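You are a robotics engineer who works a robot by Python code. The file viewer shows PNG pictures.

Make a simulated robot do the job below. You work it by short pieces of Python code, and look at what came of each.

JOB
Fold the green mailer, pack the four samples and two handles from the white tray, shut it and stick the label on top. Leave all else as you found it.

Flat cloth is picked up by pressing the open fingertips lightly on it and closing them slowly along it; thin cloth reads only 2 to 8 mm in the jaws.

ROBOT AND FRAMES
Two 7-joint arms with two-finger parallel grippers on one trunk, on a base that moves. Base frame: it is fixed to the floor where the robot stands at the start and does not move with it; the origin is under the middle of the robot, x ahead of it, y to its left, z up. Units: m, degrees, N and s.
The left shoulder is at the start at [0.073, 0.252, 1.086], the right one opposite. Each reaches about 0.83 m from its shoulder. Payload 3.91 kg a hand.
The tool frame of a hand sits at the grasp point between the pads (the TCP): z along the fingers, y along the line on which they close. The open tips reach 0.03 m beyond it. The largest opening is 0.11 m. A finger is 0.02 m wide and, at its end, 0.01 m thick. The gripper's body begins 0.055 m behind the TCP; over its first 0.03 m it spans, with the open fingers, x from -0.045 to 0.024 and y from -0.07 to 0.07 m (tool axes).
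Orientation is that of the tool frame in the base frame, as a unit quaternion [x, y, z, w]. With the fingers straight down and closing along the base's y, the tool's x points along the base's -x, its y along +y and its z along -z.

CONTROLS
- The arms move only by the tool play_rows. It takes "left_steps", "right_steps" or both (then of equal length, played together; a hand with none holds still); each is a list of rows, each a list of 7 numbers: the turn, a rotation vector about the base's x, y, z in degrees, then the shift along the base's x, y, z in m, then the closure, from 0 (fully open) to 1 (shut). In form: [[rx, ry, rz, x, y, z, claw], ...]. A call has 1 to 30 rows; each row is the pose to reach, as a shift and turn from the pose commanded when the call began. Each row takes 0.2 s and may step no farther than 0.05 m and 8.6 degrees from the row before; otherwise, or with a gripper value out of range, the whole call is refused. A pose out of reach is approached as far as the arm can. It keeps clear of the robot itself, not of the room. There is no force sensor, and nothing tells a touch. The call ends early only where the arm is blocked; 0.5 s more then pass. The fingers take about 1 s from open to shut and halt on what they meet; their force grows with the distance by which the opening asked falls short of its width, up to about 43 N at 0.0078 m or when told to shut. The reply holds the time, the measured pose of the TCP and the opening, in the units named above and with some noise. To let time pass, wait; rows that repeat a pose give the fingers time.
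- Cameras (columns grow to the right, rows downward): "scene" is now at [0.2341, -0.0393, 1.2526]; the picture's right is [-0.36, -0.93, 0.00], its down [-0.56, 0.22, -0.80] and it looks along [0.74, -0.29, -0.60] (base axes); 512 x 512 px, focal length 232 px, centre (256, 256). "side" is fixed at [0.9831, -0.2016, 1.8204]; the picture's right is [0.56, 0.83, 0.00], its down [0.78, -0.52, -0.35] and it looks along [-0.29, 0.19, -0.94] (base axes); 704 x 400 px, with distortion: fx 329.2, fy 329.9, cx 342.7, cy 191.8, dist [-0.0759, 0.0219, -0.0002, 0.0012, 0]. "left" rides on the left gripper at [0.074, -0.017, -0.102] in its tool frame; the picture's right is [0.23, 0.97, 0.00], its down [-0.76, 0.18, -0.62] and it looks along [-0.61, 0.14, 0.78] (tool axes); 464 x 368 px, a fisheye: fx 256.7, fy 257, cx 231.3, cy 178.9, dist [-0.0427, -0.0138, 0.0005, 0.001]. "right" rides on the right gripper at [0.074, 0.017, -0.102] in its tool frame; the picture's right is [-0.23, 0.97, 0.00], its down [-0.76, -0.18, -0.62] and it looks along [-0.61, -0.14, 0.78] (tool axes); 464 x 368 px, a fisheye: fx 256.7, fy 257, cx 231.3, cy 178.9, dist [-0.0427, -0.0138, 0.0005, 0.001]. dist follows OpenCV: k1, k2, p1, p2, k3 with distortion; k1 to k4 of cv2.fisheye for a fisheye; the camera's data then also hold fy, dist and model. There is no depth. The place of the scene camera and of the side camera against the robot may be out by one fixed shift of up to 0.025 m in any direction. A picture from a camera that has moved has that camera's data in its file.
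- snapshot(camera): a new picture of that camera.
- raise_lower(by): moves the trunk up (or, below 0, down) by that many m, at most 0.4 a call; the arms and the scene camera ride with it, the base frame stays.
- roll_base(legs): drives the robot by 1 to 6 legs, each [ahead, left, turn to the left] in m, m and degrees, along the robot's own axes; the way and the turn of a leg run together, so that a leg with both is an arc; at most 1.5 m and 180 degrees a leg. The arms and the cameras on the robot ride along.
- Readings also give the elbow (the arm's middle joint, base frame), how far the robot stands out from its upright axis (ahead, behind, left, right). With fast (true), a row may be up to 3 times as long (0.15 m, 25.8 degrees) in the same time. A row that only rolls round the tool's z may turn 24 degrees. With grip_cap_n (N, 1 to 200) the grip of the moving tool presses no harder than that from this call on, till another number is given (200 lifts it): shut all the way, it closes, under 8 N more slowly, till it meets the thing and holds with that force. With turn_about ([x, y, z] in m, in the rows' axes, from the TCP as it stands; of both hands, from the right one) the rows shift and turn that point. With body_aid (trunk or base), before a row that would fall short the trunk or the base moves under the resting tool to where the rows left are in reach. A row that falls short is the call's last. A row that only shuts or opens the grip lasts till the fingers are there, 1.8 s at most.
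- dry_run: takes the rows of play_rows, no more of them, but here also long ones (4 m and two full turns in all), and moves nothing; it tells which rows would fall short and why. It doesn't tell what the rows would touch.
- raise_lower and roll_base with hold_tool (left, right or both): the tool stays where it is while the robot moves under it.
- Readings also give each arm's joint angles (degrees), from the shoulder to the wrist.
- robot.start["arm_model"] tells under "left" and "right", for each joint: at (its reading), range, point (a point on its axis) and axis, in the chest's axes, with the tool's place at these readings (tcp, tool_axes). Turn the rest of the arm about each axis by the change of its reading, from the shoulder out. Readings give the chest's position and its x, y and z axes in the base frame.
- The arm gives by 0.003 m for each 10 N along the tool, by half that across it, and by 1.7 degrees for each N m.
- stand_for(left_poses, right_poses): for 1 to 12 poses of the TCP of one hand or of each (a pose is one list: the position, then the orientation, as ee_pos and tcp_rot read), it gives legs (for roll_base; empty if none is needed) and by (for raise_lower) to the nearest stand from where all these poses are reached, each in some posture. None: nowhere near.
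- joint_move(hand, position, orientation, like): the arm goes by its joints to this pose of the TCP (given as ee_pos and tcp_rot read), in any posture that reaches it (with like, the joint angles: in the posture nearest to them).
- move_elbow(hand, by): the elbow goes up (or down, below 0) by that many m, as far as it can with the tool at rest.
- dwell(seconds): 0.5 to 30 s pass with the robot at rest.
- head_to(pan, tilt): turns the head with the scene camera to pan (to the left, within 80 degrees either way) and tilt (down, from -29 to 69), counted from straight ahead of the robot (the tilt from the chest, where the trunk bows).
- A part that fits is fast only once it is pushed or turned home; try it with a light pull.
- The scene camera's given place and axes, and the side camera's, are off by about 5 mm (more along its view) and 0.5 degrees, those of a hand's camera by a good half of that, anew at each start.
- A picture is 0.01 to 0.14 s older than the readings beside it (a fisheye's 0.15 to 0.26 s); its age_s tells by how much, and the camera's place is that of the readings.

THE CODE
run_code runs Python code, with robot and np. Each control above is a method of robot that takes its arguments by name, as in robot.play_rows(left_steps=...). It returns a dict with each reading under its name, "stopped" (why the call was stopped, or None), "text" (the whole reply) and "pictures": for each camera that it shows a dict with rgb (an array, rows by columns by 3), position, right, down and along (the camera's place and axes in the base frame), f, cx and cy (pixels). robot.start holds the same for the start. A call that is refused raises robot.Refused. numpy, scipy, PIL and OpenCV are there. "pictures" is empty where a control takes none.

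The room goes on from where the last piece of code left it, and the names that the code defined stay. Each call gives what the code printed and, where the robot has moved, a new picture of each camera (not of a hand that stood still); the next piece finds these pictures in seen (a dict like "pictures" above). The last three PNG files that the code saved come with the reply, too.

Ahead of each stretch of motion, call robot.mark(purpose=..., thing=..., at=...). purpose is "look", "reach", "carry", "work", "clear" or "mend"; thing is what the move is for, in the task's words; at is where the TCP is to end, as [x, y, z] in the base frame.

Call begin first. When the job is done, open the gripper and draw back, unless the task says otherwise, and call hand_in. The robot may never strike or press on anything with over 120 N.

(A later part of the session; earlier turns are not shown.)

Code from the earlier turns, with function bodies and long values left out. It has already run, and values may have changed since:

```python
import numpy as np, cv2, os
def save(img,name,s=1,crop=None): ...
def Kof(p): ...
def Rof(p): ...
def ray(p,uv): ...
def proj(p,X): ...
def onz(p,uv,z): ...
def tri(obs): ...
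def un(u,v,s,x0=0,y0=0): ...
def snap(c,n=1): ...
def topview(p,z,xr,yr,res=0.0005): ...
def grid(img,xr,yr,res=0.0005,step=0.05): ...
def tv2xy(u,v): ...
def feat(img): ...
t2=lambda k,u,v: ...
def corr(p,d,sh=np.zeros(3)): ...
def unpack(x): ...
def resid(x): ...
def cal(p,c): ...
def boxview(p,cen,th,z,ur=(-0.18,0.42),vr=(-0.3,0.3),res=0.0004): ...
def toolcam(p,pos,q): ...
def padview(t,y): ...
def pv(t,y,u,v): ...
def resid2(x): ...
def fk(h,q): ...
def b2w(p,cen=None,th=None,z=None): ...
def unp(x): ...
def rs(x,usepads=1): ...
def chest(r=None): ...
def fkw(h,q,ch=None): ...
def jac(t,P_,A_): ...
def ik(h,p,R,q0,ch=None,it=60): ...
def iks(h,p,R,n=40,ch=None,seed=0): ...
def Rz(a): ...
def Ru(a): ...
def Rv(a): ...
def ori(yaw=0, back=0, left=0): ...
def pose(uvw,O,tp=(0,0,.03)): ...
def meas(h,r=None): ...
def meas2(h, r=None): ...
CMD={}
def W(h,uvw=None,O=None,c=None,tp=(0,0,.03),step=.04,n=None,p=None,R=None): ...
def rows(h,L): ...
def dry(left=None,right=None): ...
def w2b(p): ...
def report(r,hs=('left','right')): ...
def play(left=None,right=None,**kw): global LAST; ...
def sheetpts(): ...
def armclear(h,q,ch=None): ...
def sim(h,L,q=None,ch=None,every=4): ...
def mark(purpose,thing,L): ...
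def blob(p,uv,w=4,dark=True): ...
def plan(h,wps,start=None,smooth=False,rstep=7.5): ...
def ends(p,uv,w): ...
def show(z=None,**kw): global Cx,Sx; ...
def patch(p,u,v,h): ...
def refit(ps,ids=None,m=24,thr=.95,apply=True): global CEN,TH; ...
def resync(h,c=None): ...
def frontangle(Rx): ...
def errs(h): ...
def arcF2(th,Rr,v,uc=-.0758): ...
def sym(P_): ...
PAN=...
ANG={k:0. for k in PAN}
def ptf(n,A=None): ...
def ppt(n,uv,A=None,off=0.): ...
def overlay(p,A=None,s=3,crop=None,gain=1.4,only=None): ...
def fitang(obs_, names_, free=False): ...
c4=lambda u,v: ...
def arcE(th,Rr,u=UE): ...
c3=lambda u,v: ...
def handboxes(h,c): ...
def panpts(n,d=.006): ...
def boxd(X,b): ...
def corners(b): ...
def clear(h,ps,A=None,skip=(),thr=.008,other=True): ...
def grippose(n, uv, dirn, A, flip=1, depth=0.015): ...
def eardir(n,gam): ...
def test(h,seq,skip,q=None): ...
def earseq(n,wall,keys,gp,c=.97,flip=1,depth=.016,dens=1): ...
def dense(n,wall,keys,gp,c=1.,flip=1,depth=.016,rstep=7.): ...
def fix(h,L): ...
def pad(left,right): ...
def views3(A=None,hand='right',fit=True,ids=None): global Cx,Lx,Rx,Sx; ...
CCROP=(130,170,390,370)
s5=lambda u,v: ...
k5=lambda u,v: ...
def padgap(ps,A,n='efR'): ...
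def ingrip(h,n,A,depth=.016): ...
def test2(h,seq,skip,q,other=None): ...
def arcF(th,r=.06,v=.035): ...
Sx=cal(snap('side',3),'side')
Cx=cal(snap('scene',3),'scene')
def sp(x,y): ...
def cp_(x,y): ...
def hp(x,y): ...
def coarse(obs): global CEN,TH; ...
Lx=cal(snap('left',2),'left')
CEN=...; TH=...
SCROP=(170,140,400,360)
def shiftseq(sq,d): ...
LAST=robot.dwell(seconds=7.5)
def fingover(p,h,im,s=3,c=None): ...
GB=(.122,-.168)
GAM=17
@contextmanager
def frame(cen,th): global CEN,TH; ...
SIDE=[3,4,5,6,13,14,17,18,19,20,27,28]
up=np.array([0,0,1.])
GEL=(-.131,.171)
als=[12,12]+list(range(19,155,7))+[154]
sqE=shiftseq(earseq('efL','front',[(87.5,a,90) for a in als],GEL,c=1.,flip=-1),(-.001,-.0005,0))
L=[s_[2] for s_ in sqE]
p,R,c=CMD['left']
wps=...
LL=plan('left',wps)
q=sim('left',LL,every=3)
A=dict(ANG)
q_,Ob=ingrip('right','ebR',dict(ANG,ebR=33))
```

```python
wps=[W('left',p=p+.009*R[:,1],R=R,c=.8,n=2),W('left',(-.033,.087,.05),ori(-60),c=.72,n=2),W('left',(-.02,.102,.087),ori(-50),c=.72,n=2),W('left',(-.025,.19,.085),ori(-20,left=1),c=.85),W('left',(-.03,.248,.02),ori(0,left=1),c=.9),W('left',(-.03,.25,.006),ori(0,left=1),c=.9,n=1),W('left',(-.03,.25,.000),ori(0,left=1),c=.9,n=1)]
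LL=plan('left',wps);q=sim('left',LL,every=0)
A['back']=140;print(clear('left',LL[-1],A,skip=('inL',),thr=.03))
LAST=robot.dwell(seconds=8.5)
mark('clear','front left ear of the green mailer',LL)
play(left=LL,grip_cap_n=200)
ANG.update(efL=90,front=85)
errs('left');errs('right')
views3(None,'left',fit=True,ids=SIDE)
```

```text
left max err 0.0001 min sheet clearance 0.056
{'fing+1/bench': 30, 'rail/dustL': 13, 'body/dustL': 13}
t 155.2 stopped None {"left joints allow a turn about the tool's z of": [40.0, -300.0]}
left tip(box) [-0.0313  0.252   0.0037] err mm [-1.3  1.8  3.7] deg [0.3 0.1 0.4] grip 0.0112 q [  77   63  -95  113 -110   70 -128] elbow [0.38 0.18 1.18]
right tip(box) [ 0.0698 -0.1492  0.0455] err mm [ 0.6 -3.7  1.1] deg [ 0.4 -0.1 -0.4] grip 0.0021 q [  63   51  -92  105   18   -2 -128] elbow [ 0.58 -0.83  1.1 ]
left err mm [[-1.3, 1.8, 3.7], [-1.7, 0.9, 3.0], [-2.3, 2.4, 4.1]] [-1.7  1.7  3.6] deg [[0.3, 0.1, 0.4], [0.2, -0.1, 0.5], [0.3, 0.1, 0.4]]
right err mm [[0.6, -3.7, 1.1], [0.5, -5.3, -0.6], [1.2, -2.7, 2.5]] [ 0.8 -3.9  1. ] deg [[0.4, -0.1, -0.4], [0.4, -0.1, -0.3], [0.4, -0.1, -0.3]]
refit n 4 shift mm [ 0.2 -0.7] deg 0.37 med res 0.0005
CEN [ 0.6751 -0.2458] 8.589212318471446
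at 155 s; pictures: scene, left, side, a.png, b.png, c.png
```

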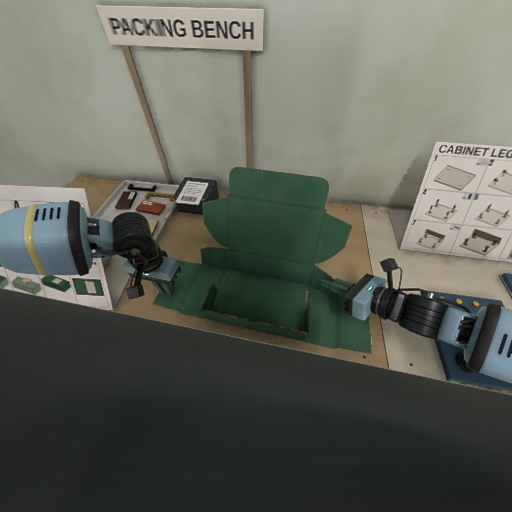

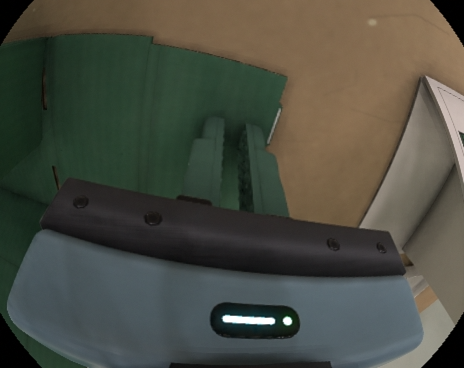

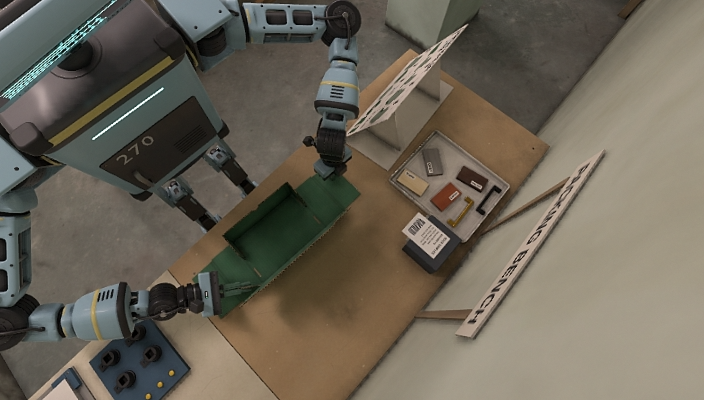

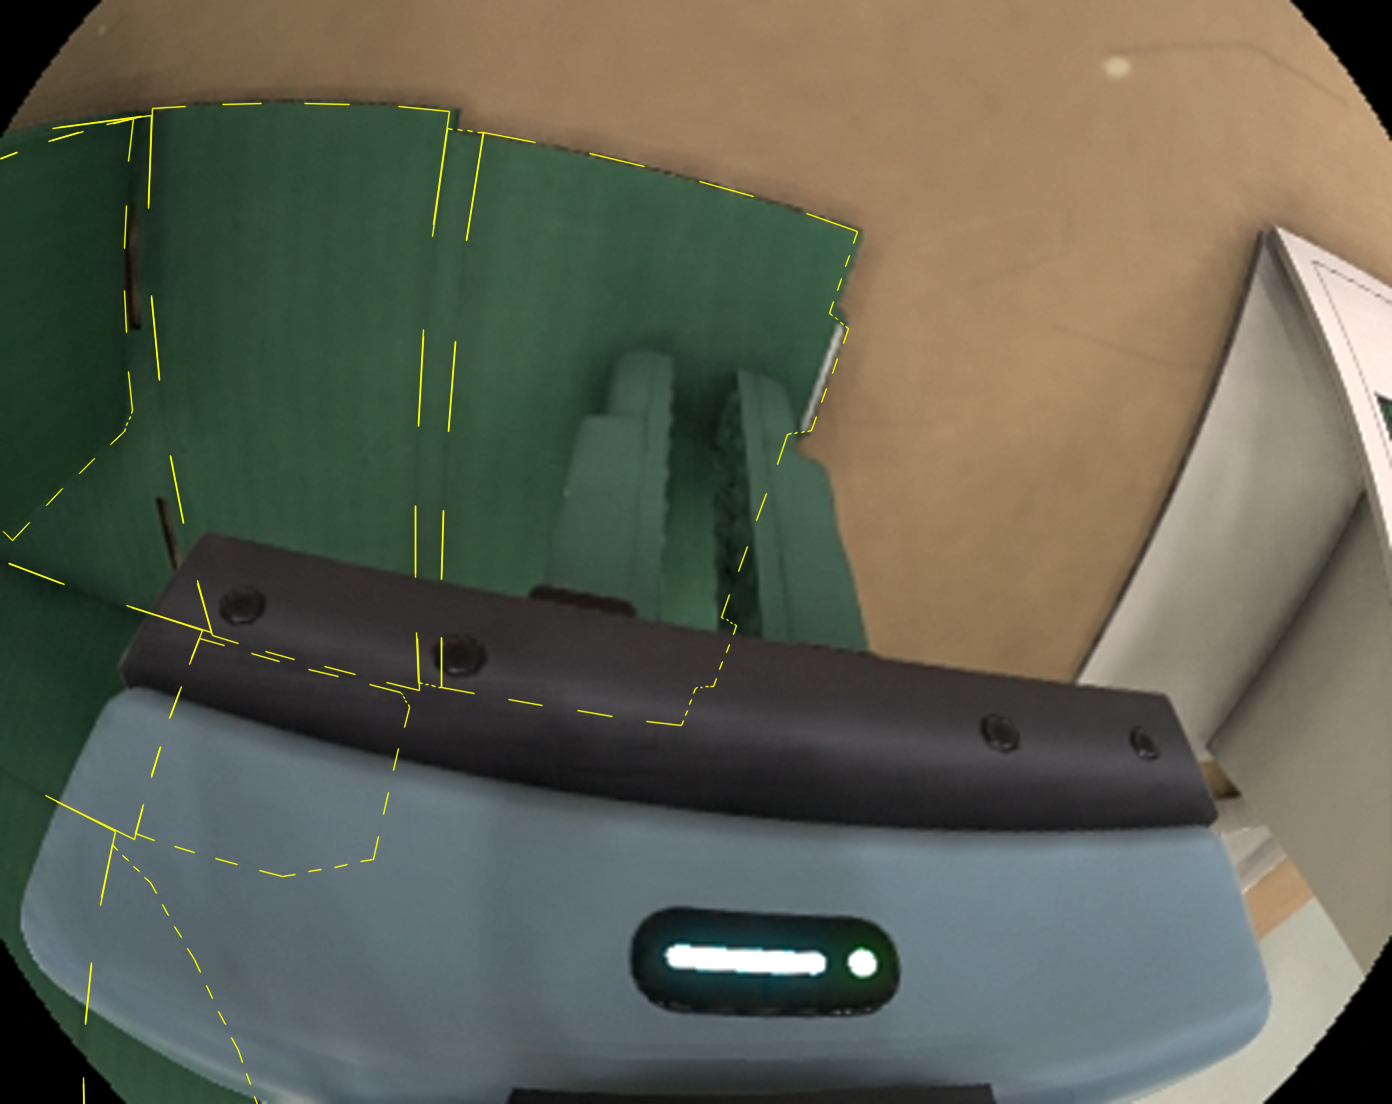

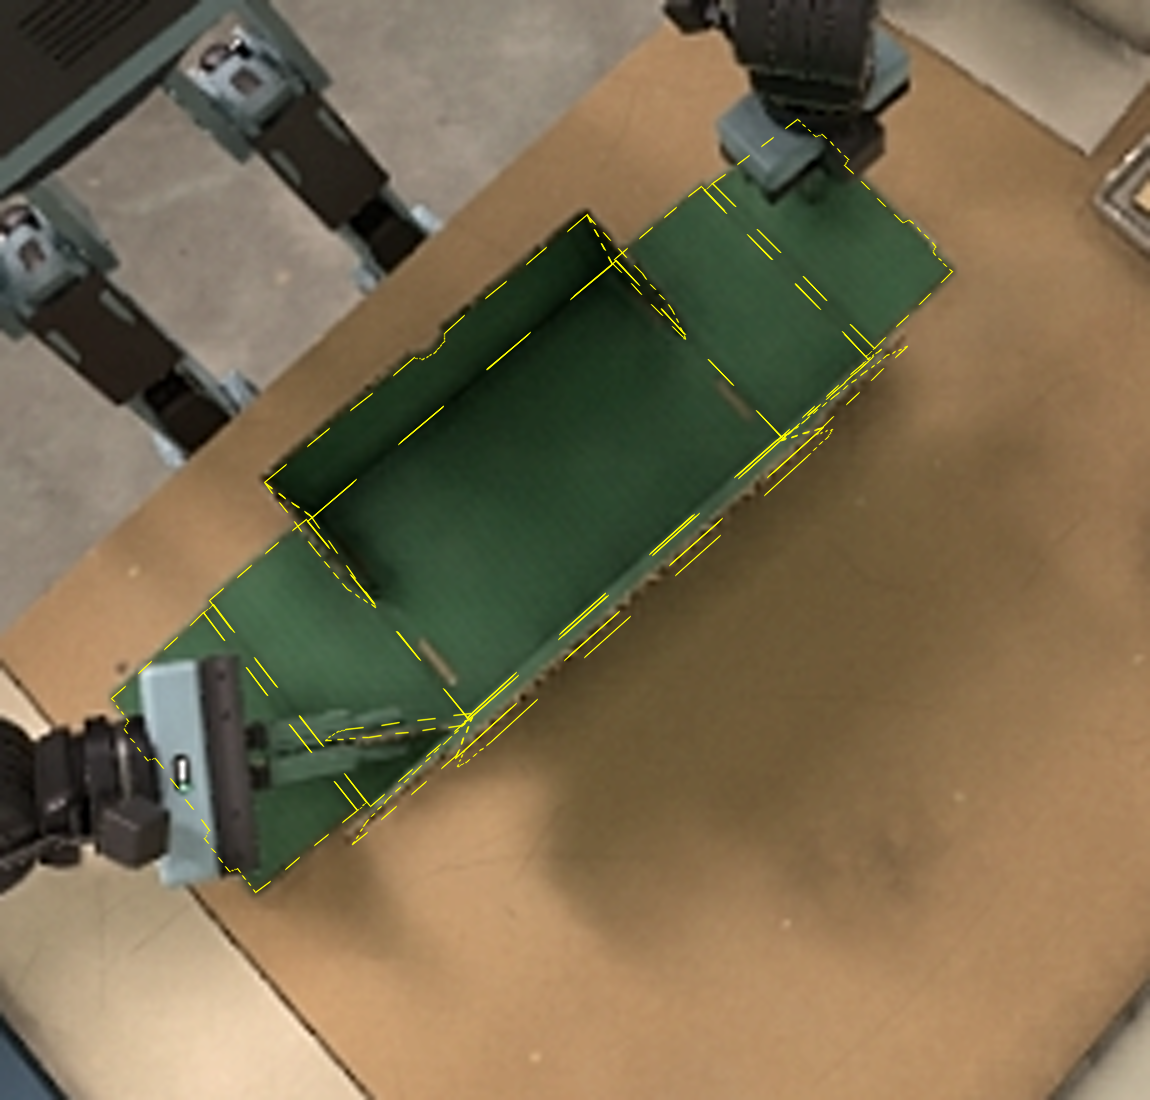

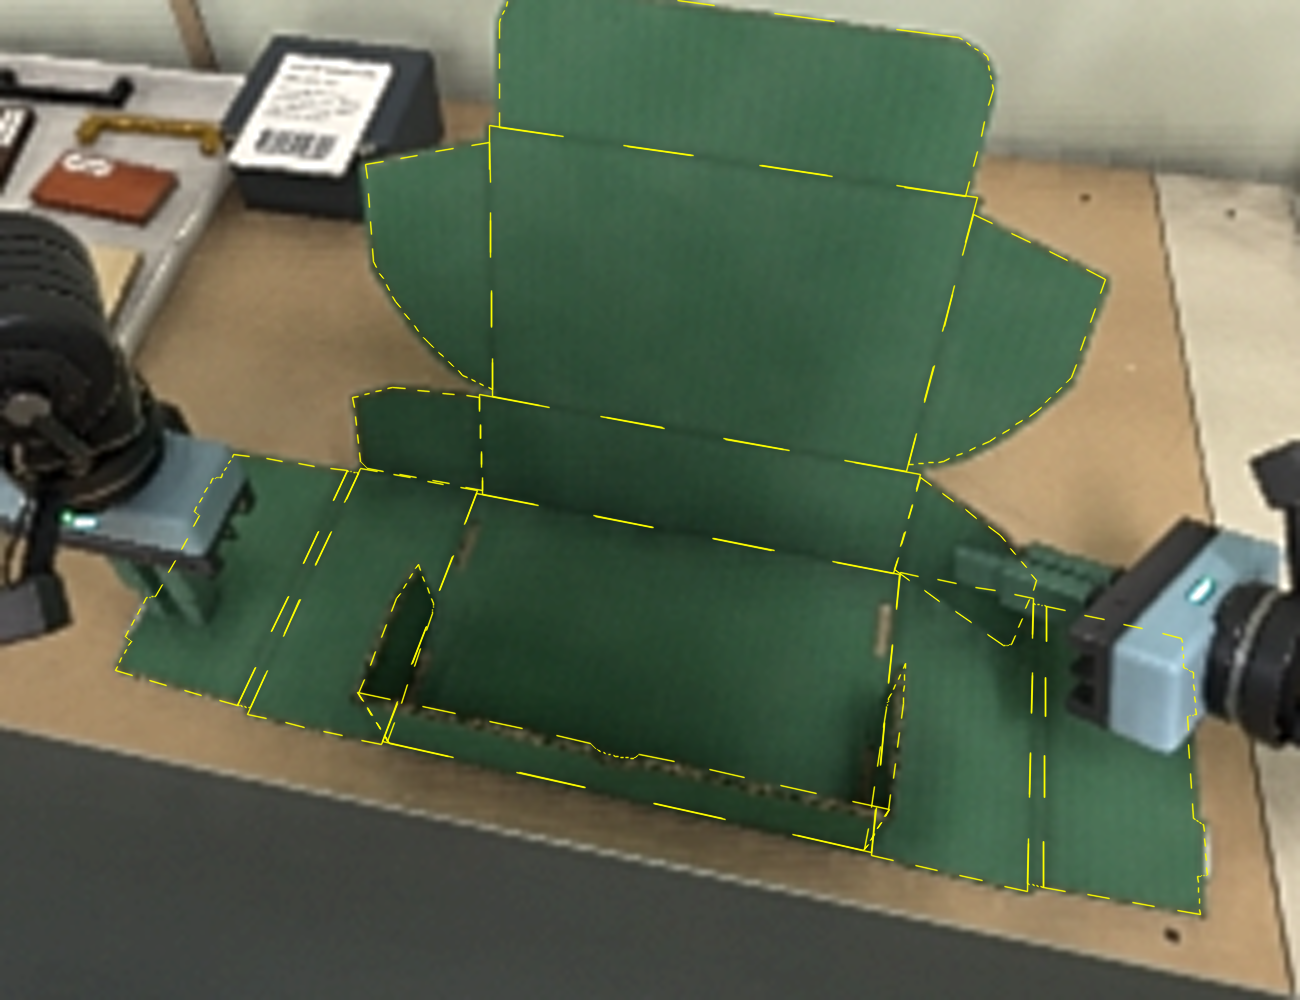

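```python
ANG.update(front=84)
FB2=(CEN.copy(),np.degrees(TH))
keys2=[(76,33.5,GAM),(88,18,GAM),(100,3,GAM),(112,-8,GAM),(125,-16,GAM),(140,-22,GAM)]
sqB2=shiftseq(dense('ebR','back',keys2,GB,c=1.,flip=-1,rstep=6.),(0,.001,0))
print([s_[0] for s_ in sqB2]);print((sqB2[0][2][0]-CMD['right'][0]).round(4))
test2('right',sqB2[::3]+sqB2[-1:],('ebR','back'),np.array(LAST['right_joint angles']),other=CMD['left'])
L=[s_[2] for s_ in sqB2];dry(right=L)
mark('work','back wall of the green mailer',L)
play(right=L)
ANG.update(back=140,ebR=-22,ebL=-15,lid=4)
errs('left');errs('right')
views3(None,'right',fit=False)
```

```text
[(80, 29, 17), (83, 24, 17), (87, 20, 17), (90, 15, 17), (93, 11, 17), (97, 6, 17), (101, 2, 17), (105, -2, 17), (109, -6, 17), (114, -9, 17), (119, -13, 17), (124, -15, 17), (129, -18, 17), (134, -20, 17), (140, -22, 17)]
[ 0.0029 -0.0032 -0.0023]
(80, 29, 17) tcp [ 0.057 -0.173  0.054] [  65   50  -95  102   17    5 -130] e0.000 elb [ 0.59 -0.82  1.11] {}
(90, 15, 17) tcp [ 0.062 -0.178  0.05 ] [  70   48 -102   92   10   24 -133] e0.000 elb [ 0.6  -0.81  1.12] {}
(101, 2, 17) tcp [ 0.067 -0.18   0.048] [  74   44 -105   82    2   37 -138] e0.000 elb [ 0.62 -0.79  1.12] {}
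(114, -9, 17) tcp [ 0.068 -0.18   0.05 ] [  77   41 -106   79   -6   43 -145] e0.000 elb [ 0.63 -0.78  1.13] {}
(129, -18, 17) tcp [ 0.062 -0.177  0.051] [  79   42 -107   82  -14   40 -154] e0.000 elb [ 0.63 -0.78  1.14] {}
(140, -22, 17) tcp [ 0.056 -0.176  0.05 ] [  80   44 -107   87  -19   34 -160] e0.000 elb [ 0.63 -0.79  1.15] {}
dry 15 rows: every row is in reach
t 158.6 stopped None {"right joints allow a turn about the tool's z of": [360.0, -30.0]}
left tip(box) [-0.0296  0.2526  0.0037] err mm [-1.1  1.6  3.7] deg [ 0.3 -0.1  0.5] grip 0.0111 q [  77   63  -95  113 -110   70 -127] elbow [0.38 0.18 1.18]
right tip(box) [ 0.0553 -0.153   0.0371] err mm [-0.6 -4.   0.4] deg [ 0.6  0.8 -0.3] grip 0.0021 q [  77   44 -103   87  -22   35 -157] elbow [ 0.62 -0.79  1.14]
left err mm [[-1.1, 1.6, 3.7], [-1.4, 0.7, 3.2], [-1.4, 2.8, 4.3]] [-1.3  1.7  3.7] deg [[0.3, -0.1, 0.5], [0.3, -0.2, 0.6], [0.4, -0.0, 0.5]]
right err mm [[-0.6, -4.0, 0.4], [0.9, -3.5, 0.2], [0.1, -2.1, 1.6]] [ 0.1 -3.2  0.7] deg [[0.6, 0.8, -0.3], [0.5, 0.7, -0.3], [0.7, 0.8, -0.2]]
at 159 s; pictures: scene, right, side, a.png, b.png, c.png
```

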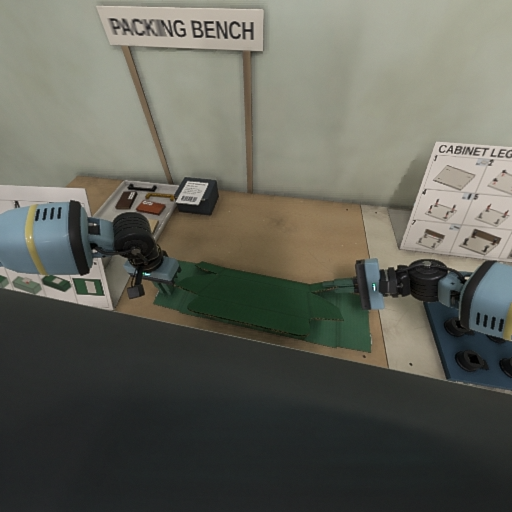

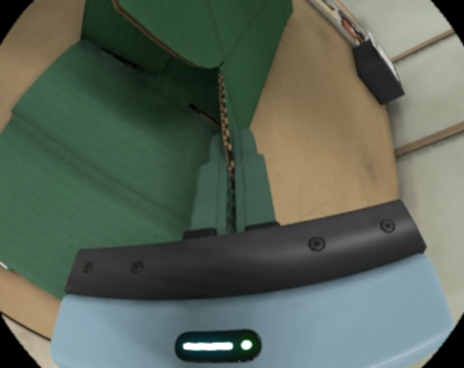

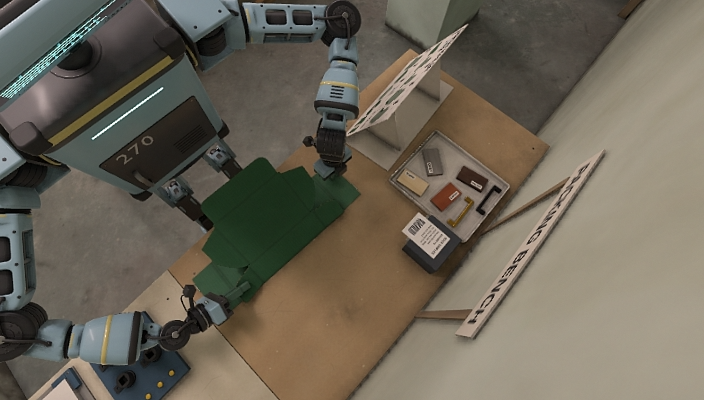

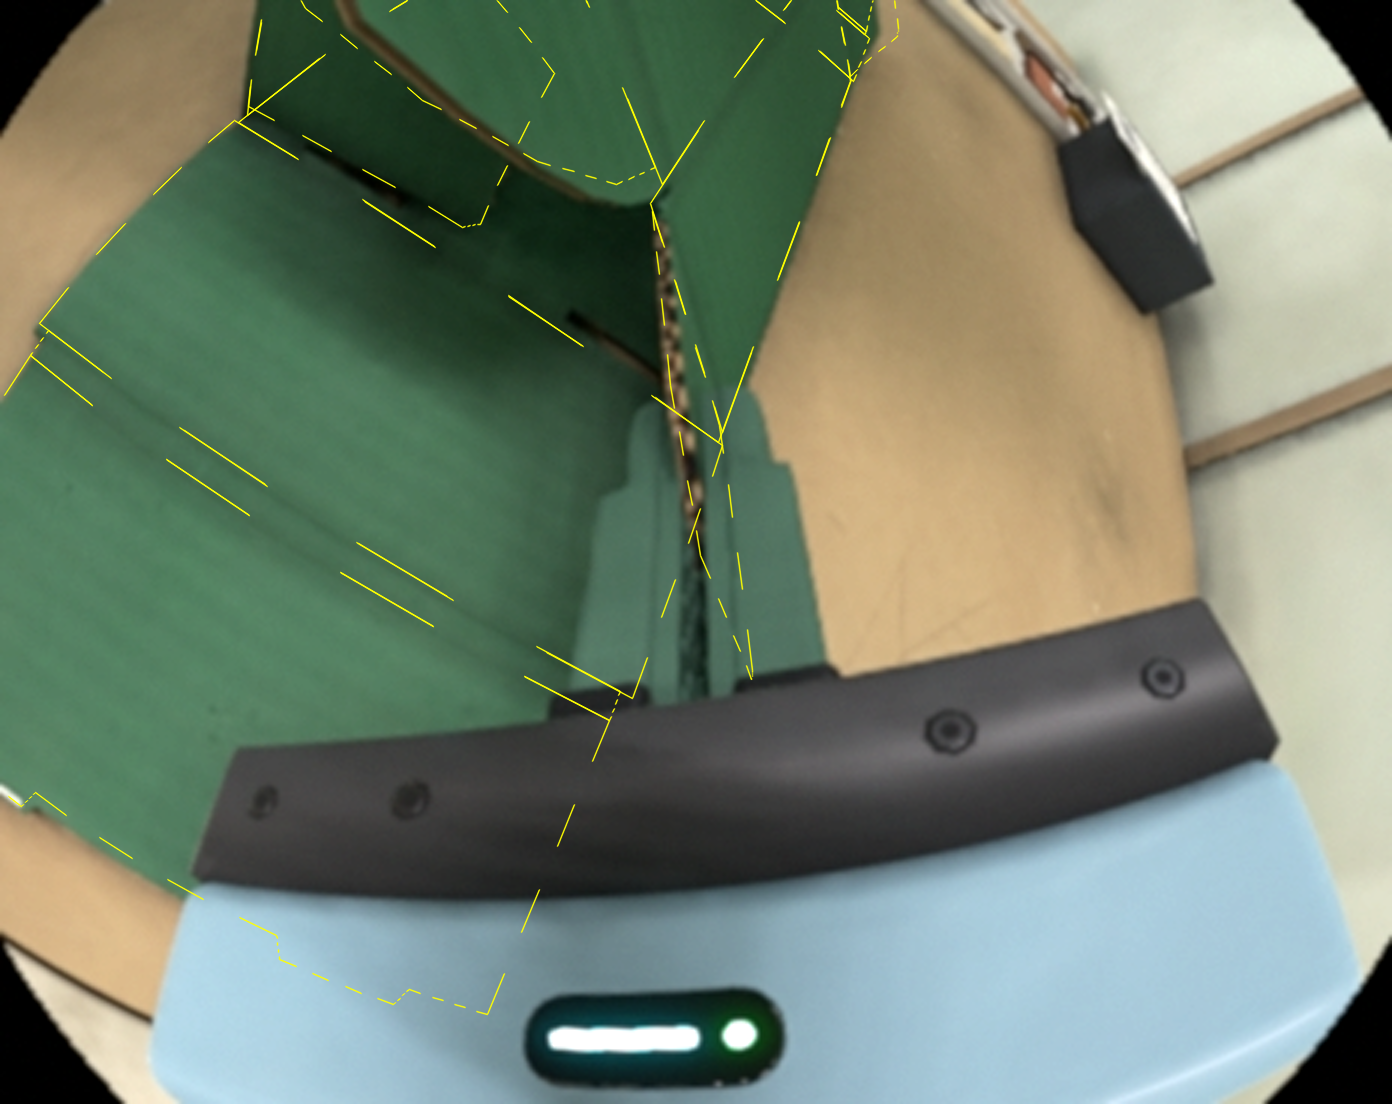

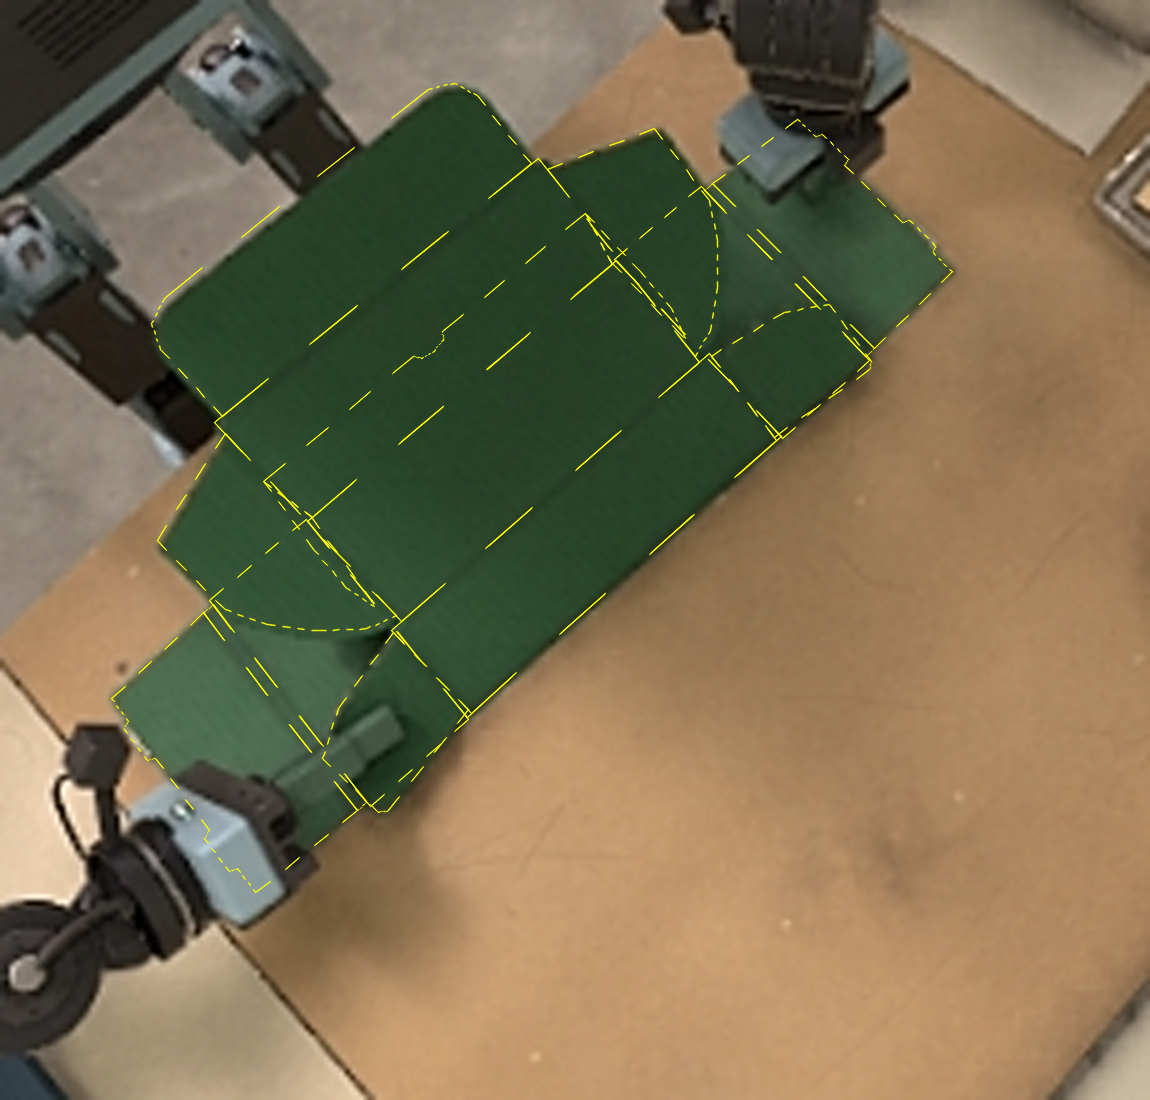

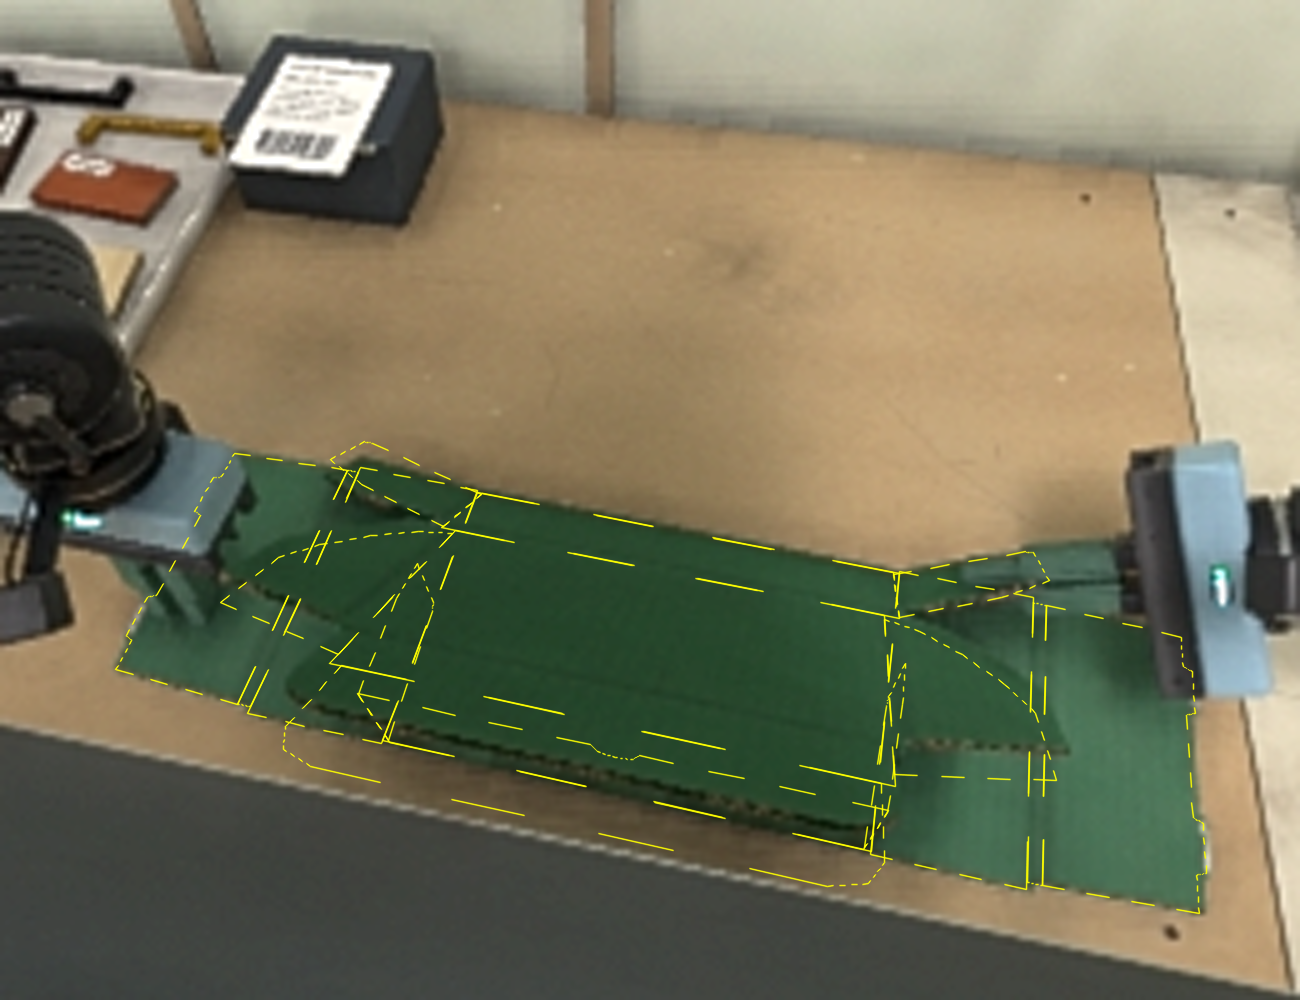

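```python
sq3=shiftseq(earseq('ebR','back',[(143,-23,GAM)],GB,c=1.,flip=-1),(0,-.001,0))
L=[s_[2] for s_ in sq3]
mark('work','back wall of the green mailer',L)
play(right=L)
LAST=robot.dwell(seconds=22.)
ANG.update(back=142,ebR=-23,ebL=-12,lid=1)
report(LAST);errs('left');errs('right')
views3(None,'right',fit=False)
```

```text
t 159.9 stopped None {"right joints allow a turn about the tool's z of": [360.0, -30.0]}
left tip(box) [-0.0296  0.2526  0.0037] err mm [-1.1  1.6  3.7] deg [ 0.3 -0.1  0.5] grip 0.0111 q [  77   63  -95  113 -110   70 -127] elbow [0.38 0.18 1.17]
right tip(box) [ 0.0543 -0.1516  0.0369] err mm [-0.  -0.7  0.9] deg [ 0.7  0.9 -0.2] grip 0.0021 q [  76   45 -102   88  -26   34 -157] elbow [ 0.63 -0.79  1.14]
t 181.9 stopped None {}
left tip(box) [-0.0296  0.2525  0.0037] err mm [-1.1  1.5  3.7] deg [ 0.3 -0.1  0.4] grip 0.0111 q [  77   63  -95  113 -110   70 -127] elbow [0.38 0.18 1.17]
right tip(box) [ 0.0543 -0.1518  0.0365] err mm [-0.2 -0.8  0.7] deg [ 0.3  0.4 -0.3] grip 0.002 q [  76   45 -102   88  -26   34 -157] elbow [ 0.63 -0.79  1.14]
left err mm [[-1.1, 1.5, 3.7], [-1.5, 0.7, 3.2], [-1.5, 2.4, 4.1]] [-1.4  1.5  3.7] deg [[0.3, -0.1, 0.4], [0.2, -0.2, 0.5], [0.3, -0.0, 0.4]]
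right err mm [[-0.2, -0.8, 0.7], [0.0, -1.3, 0.6], [0.3, -0.3, 2.0]] [ 0.  -0.8  1.1] deg [[0.3, 0.4, -0.3], [0.2, 0.6, -0.2], [0.4, 0.4, -0.1]]
at 182 s; pictures: scene, right, side, a.png, b.png, c.png
```

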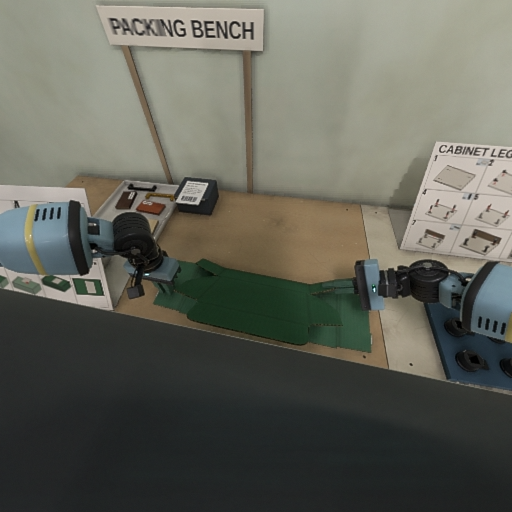

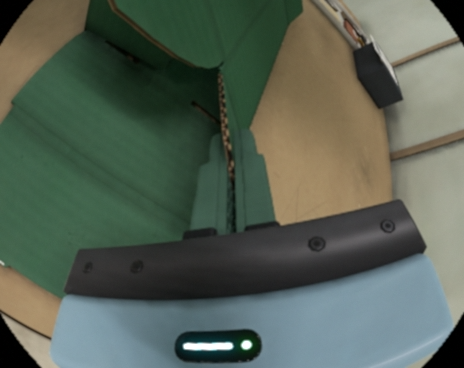

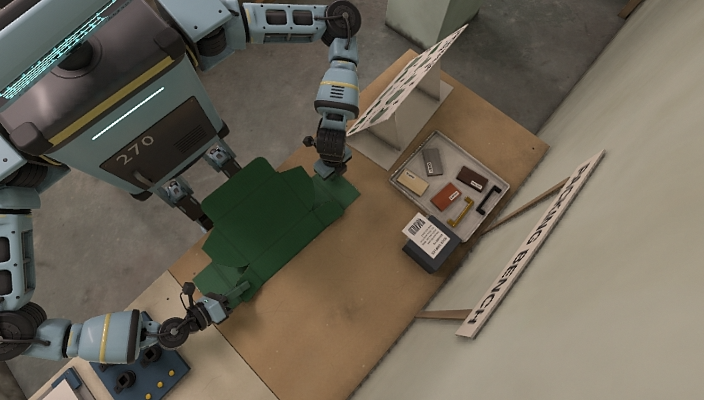

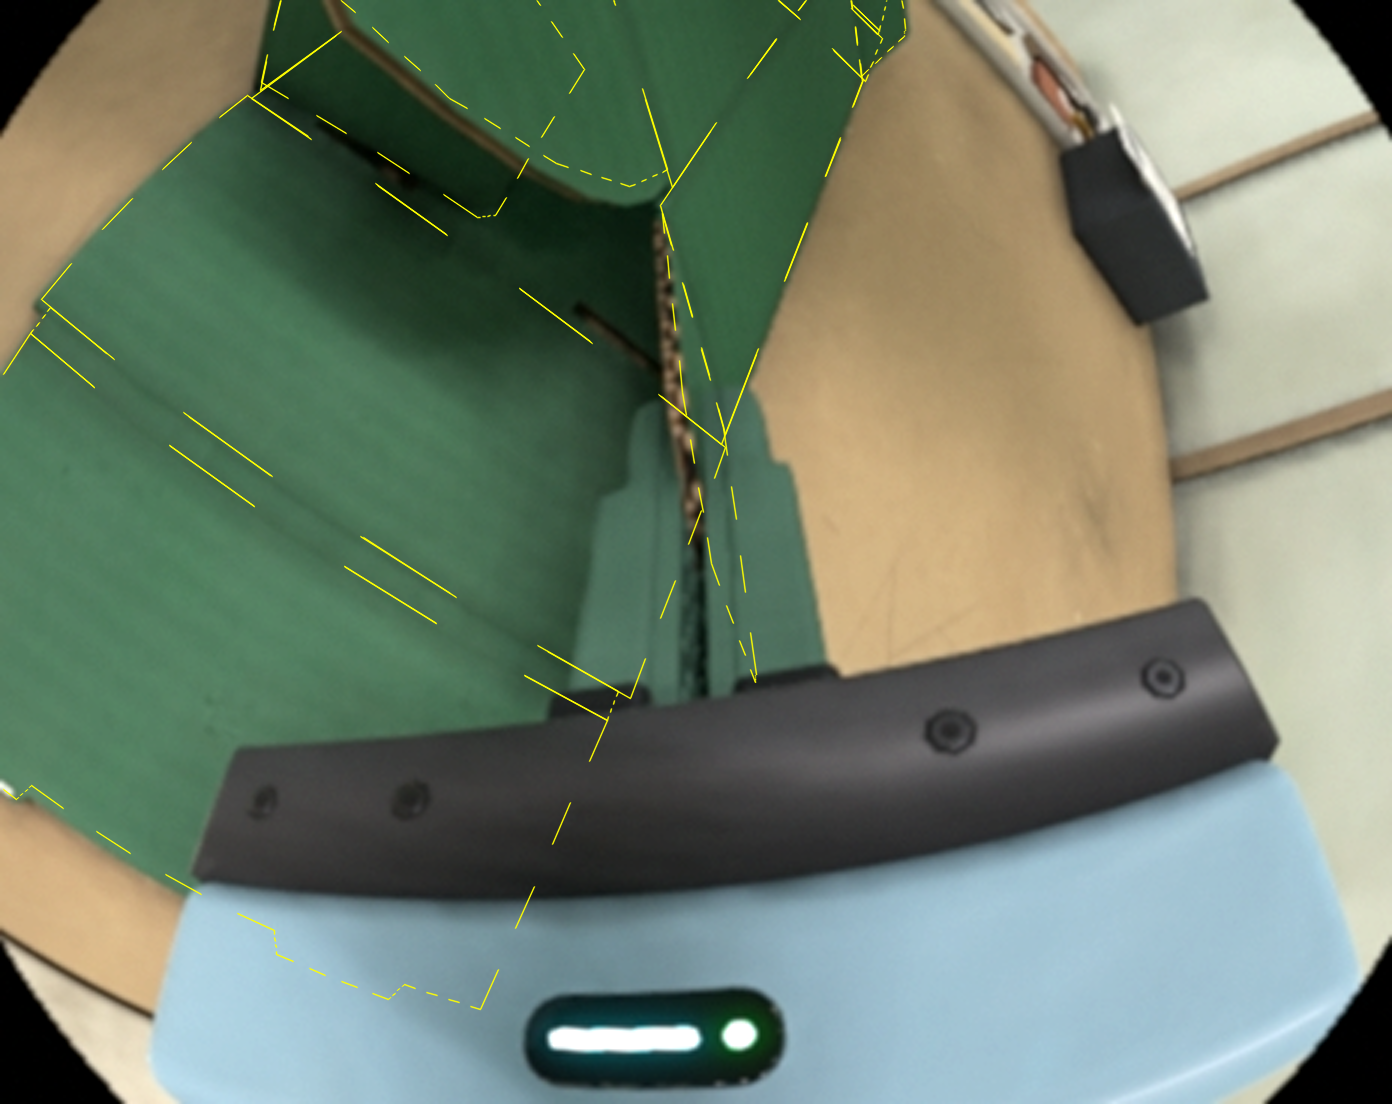

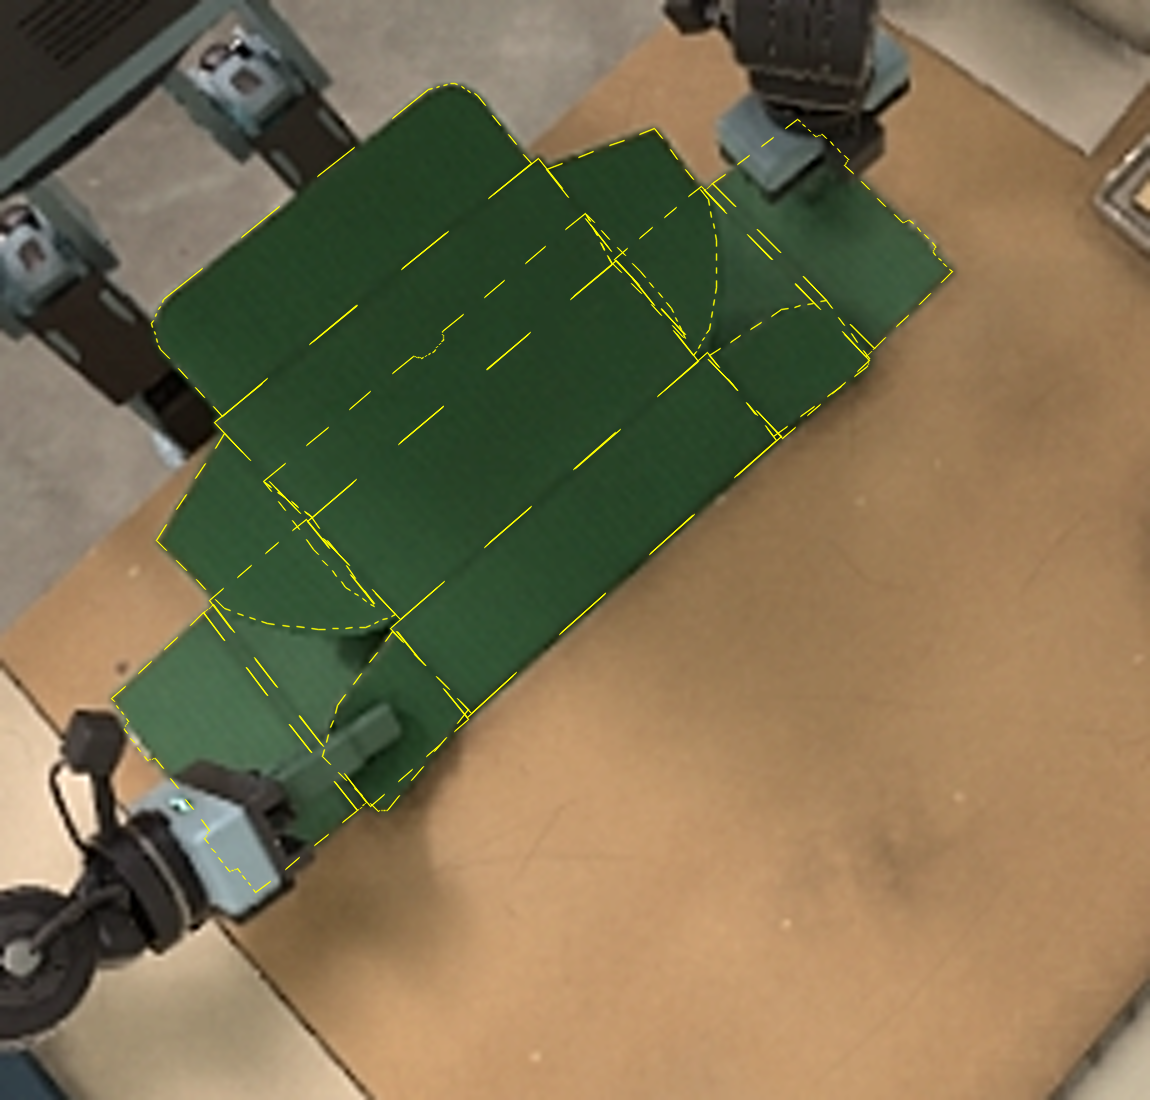

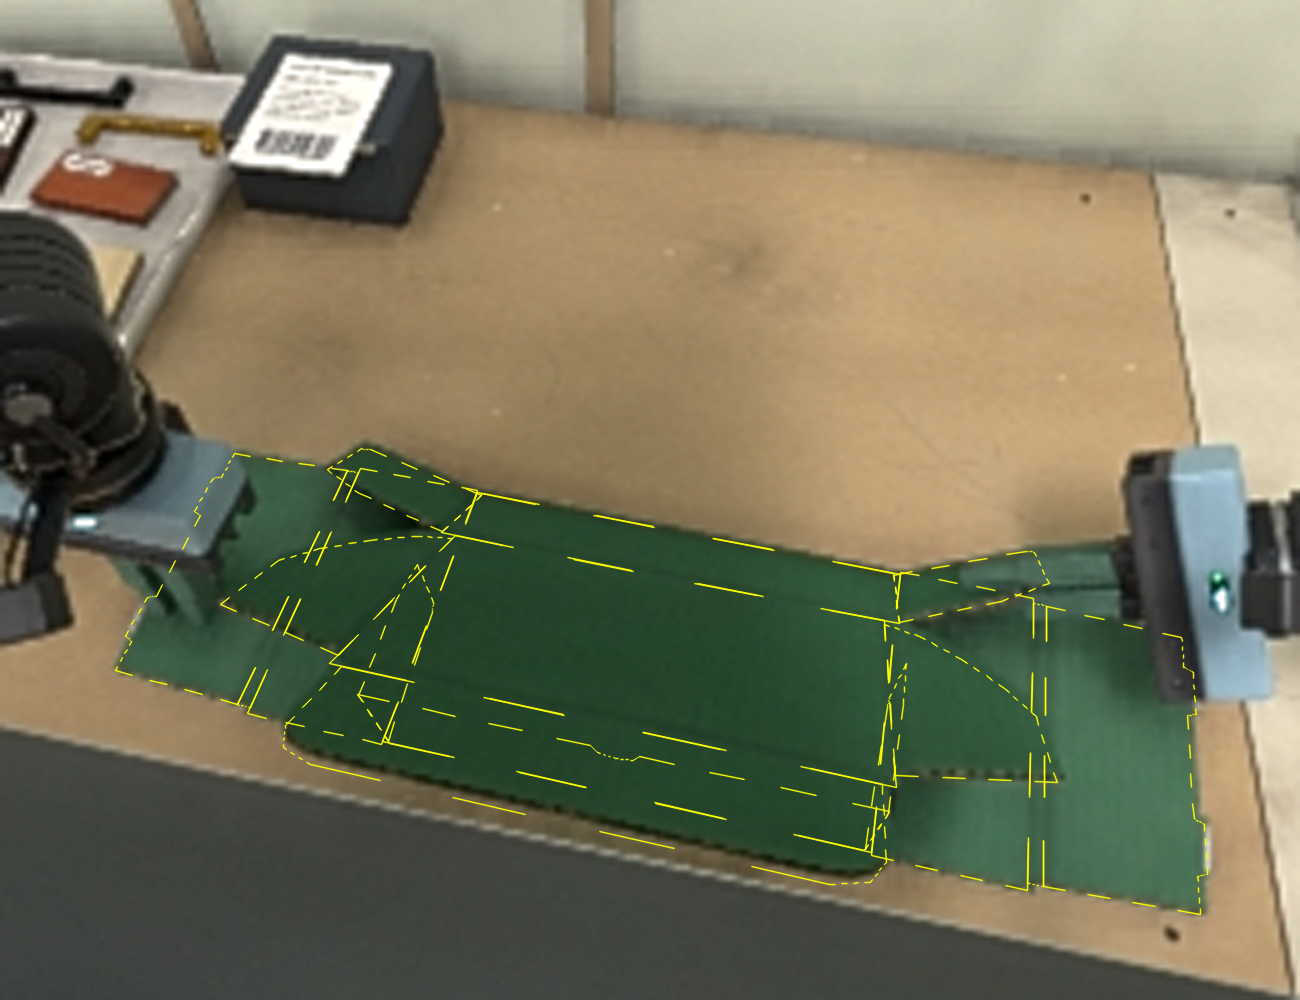

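```python
ANG.update(back=88,ebR=0,ebL=-5,lid=0)
def tipverts(c):
    g=.055*(1-c);return np.array([[x,y,z] for x in(-.01,.01) for y in(-g-.009,g+.009) for z in(.029,.02)])
def sweeppose(n,A,d,w,O,c=1.,gap=0.):
    # shut fingertips at distance d from the ear's crease, tip w high, touching the ear's outer face
    R,t=ptf(n,A);par,o,ax,_=PAN[n];sv=np.sign(o[1]);su=1 if n[1]=='b' else -1
    X=ppt(n,(su*(.078+w-.0015),sv*(.119+d)),A)[0];no=-R[:,2]
    V=(tipverts(c)-[0,0,.03])@O.T;off=-(V@no).min()+.0015+gap
    return [*pose(X+off*no,O),c]
SWK=np.array([(-12,42,0),(20,40,0),(55,34,4),(90,22,10),(115,13,19),(140,5,27),(166,0,29)],float)
def sweep(n,als,d=.052,w=.024,K=SWK):
    sv=1 if n[2]=='L' else -1;out=[]
    for a in als:
        A=dict(ANG);A[n]=a;l,b=[np.interp(a,K[:,0],K[:,i]) for i in(1,2)]
        out.append((a,A,sweeppose(n,A,d,w,ori(0,back=b,left=sv*l))))
    return out
sw=sweep('ebR',[-12,0,12,25,40,55,70,85,100,115,130,145,157,166])
back=shiftseq(dense('ebR','back',[(143,-23,GAM),(125,-16,GAM),(112,-8,GAM),(100,2,GAM),(88,12,GAM)],GB,c=1.,flip=-1,rstep=7),(0,-.001,0))
LB=[s_[2] for s_ in back];p,R,c=LB[-1]
LO=plan('right',[W('right',p=p+.005*R[:,1],R=R,c=.68,n=1)],start=LB[-1])
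A0=dict(ANG);A0['ebR']=-14;pre=sweeppose('ebR',A0,.052,.024,ori(0,left=-42),gap=.004)
far=pre[0]-.045*pre[1][:,2]
LW=plan('right',[W('right',p=p+.005*R[:,1]-.055*R[:,2]+.005*up,R=R,c=.7,n=2),W('right',p=far,R=pre[1],c=1.),W('right',p=pre[0],R=pre[1],n=2)],start=LO[-1])
q=sim('right',LB+LO+LW,every=3)
for b in LW: print(w2b(b[0]).round(3),clear('right',b,ANG))
test2('right',sw,('ebR',),q,other=CMD['left'])
```

```text
right 2 [  75.   42. -102.   80.  -17.   43. -148.] err 0.0000 elbow [ 0.63 -0.78  1.13] sheet 0.58
  right 5 [  72.   43. -101.   79.   -8.   42. -138.] err 0.0000 elbow [ 0.62 -0.78  1.12] sheet 0.58
  right 8 [  71.   45. -101.   85.   -0.   33. -128.] err 0.0000 elbow [ 0.61 -0.8   1.12] sheet 0.58
  right 11 [  73.   50. -102.   89.    1.   31. -123.] err 0.0000 elbow [ 0.6  -0.82  1.13] sheet 0.60
  right 14 [  77.   52. -104.   88.   -6.   37. -128.] err 0.0000 elbow [ 0.6  -0.83  1.15] sheet 0.63
  right 17 [  81.   49. -105.   84.  -17.   42. -137.] err 0.0000 elbow [ 0.62 -0.81  1.16] sheet 0.62
  right 20 [  85.   46. -107.   82.  -27.   43. -146.] err 0.0000 elbow [ 0.63 -0.8   1.17] sheet 0.62
  right 23 [  89.   43. -108.   82.  -37.   43. -155.] err 0.0000 elbow [ 0.64 -0.78  1.18] sheet 0.61
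  right 26 [  92.   42. -111.   84.  -48.   40. -164.] err 0.0000 elbow [ 0.65 -0.77  1.2 ] sheet 0.60
  right 28 [  88.   36. -111.   80.  -48.   37. -164.] err 0.0000 elbow [ 0.66 -0.75  1.18] sheet 0.57
right max err 0.0001 min sheet clearance 0.570
[ 0.066 -0.208  0.061] {'tip+1/ebR': 5}
[ 0.061 -0.234  0.071] {}
[ 0.065 -0.232  0.072] {}
[ 0.068 -0.231  0.072] {}
[ 0.072 -0.23   0.073] {}
[ 0.075 -0.228  0.073] {}
[ 0.078 -0.227  0.074] {}
[ 0.082 -0.226  0.074] {}
[ 0.085 -0.224  0.075] {'tip-1/ebR': 6}
[ 0.089 -0.223  0.076] {'tip-1/ebR': 4}
[ 0.092 -0.222  0.076] {'tip-1/ebR': 4}
[ 0.096 -0.22   0.077] {'tip-1/ebR': 4}
[ 0.099 -0.219  0.077] {'tip-1/ebR': 6}
[ 0.102 -0.218  0.078] {}
[ 0.106 -0.216  0.078] {}
[ 0.109 -0.215  0.079] {}
[ 0.109 -0.2    0.062] {}
[ 0.109 -0.185  0.045] {'rail/dustR': 7}
-12 tcp [ 0.103 -0.187  0.045] [  89   37 -111   82  -49   36 -164] e0.000 elb [ 0.66 -0.75  1.18] {'rail/dustR': 8}
0 tcp [ 0.091 -0.191  0.046] [  90   39 -113   86  -51   34 -161] e0.000 elb [ 0.66 -0.76  1.19] {}
12 tcp [ 0.08  -0.192  0.047] [  91   40 -115   89  -52   33 -159] e0.000 elb [ 0.65 -0.76  1.19] {}
25 tcp [ 0.069 -0.191  0.048] [  94   40 -119   92  -55   30 -155] e0.000 elb [ 0.66 -0.77  1.2 ] {'rail/dustR': 7}
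40 tcp [ 0.055 -0.186  0.049] [  99   38 -126   98  -62   24 -145] e0.000 elb [ 0.66 -0.76  1.22] {'rail/dustR': 6, 'body/dustR': 4}
55 tcp [ 0.042 -0.176  0.05 ] [ 106   34 -135  102  -69   16 -132] e0.000 elb [ 0.67 -0.74  1.25] {}
70 tcp [ 0.031 -0.163  0.052] [ 115   23 -147  107  -97    8  -94] e0.000 elb [ 0.68 -0.68  1.3 ] {}
85 tcp [ 0.023 -0.146  0.053] [ 112   23 -140  109 -116   20  -75] e0.000 elb [ 0.68 -0.68  1.29] {}
100 tcp [ 0.019 -0.13   0.054] [ 110   21 -135  111 -125   33  -66] e0.000 elb [ 0.69 -0.66  1.28] {}
115 tcp [ 0.017 -0.115  0.053] [ 108   16 -133  112 -130   44  -58] e0.000 elb [ 0.69 -0.64  1.27] {}
130 tcp [ 0.018 -0.1    0.053] [ 108   11 -132  111 -132   52  -55] e0.000 elb [ 0.69 -0.6   1.27] {}
145 tcp [ 0.024 -0.086  0.052] [ 107    5 -132  108 -131   57  -54] e0.000 elb [ 0.69 -0.57  1.27] {}
157 tcp [ 0.033 -0.077  0.051] [ 107    2 -132  105 -128   58  -56] e0.000 elb [ 0.69 -0.56  1.27] {}
166 tcp [ 0.041 -0.071  0.051] [ 107    1 -132  102 -126   58  -58] e0.000 elb [ 0.68 -0.55  1.27] {'cam/front': 8}
at 182 s; pictures: none, as the robot has not moved
```

```python
mark('work','back wall of the green mailer',LB)
play(right=LB)
mark('clear','back right ear of the green mailer',LW[:2])
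play(right=LO+LW[:2])
errs('left');errs('right')
views3(None,'right',fit=True,ids=SIDE)
```

```text
t 184.3 stopped None {"right joints allow a turn about the tool's z of": [330.0, -90.0]}
left tip(box) [-0.0309  0.2527  0.0021] err mm [-2.4  1.7  2.1] deg [ 0.2 -0.1  0.3] grip 0.011 q [  77   63  -95  113 -110   70 -128] elbow [0.38 0.18 1.17]
right tip(box) [ 0.0724 -0.155   0.0417] err mm [-0.1 -2.1  0.5] deg [ 0.3 -0.2 -0.1] grip 0.002 q [  70   47  -99   88    0   29 -123] elbow [ 0.61 -0.8   1.12]
t 186.0 stopped None {"right joints allow a turn about the tool's z of": [330.0, -90.0]}
left tip(box) [-0.031   0.2527  0.0021] err mm [-2.4  1.7  2.1] deg [0.2 0.1 0.4] grip 0.011 q [  77   63  -95  113 -110   70 -127] elbow [0.38 0.19 1.18]
right tip(box) [ 0.0668 -0.2055  0.0639] err mm [ 0.  -0.   1.6] deg [0.1 0.  0.2] grip 0.0325 q [  74   54 -102   91    0   33 -121] elbow [ 0.59 -0.84  1.14]
left err mm [[-2.4, 1.7, 2.1], [-2.1, 0.9, 2.6], [-1.5, 1.6, 4.4]] [-2.   1.4  3. ] deg [[0.2, 0.1, 0.4], [0.2, -0.1, 0.3], [0.2, -0.0, 0.4]]
right err mm [[0.0, -0.0, 1.6], [-0.1, 0.5, 1.1], [0.2, 1.2, 2.6]] [0.  0.6 1.8] deg [[0.1, 0.0, 0.2], [0.0, 0.1, 0.1], [0.1, 0.0, 0.1]]
refit n 2 shift mm [ 0.2 -1. ] deg -0.15 med res 0.0001
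CEN [ 0.6755 -0.2468] 8.442562403733652
at 186 s; pictures: scene, right, side, a.png, b.png, c.png
```

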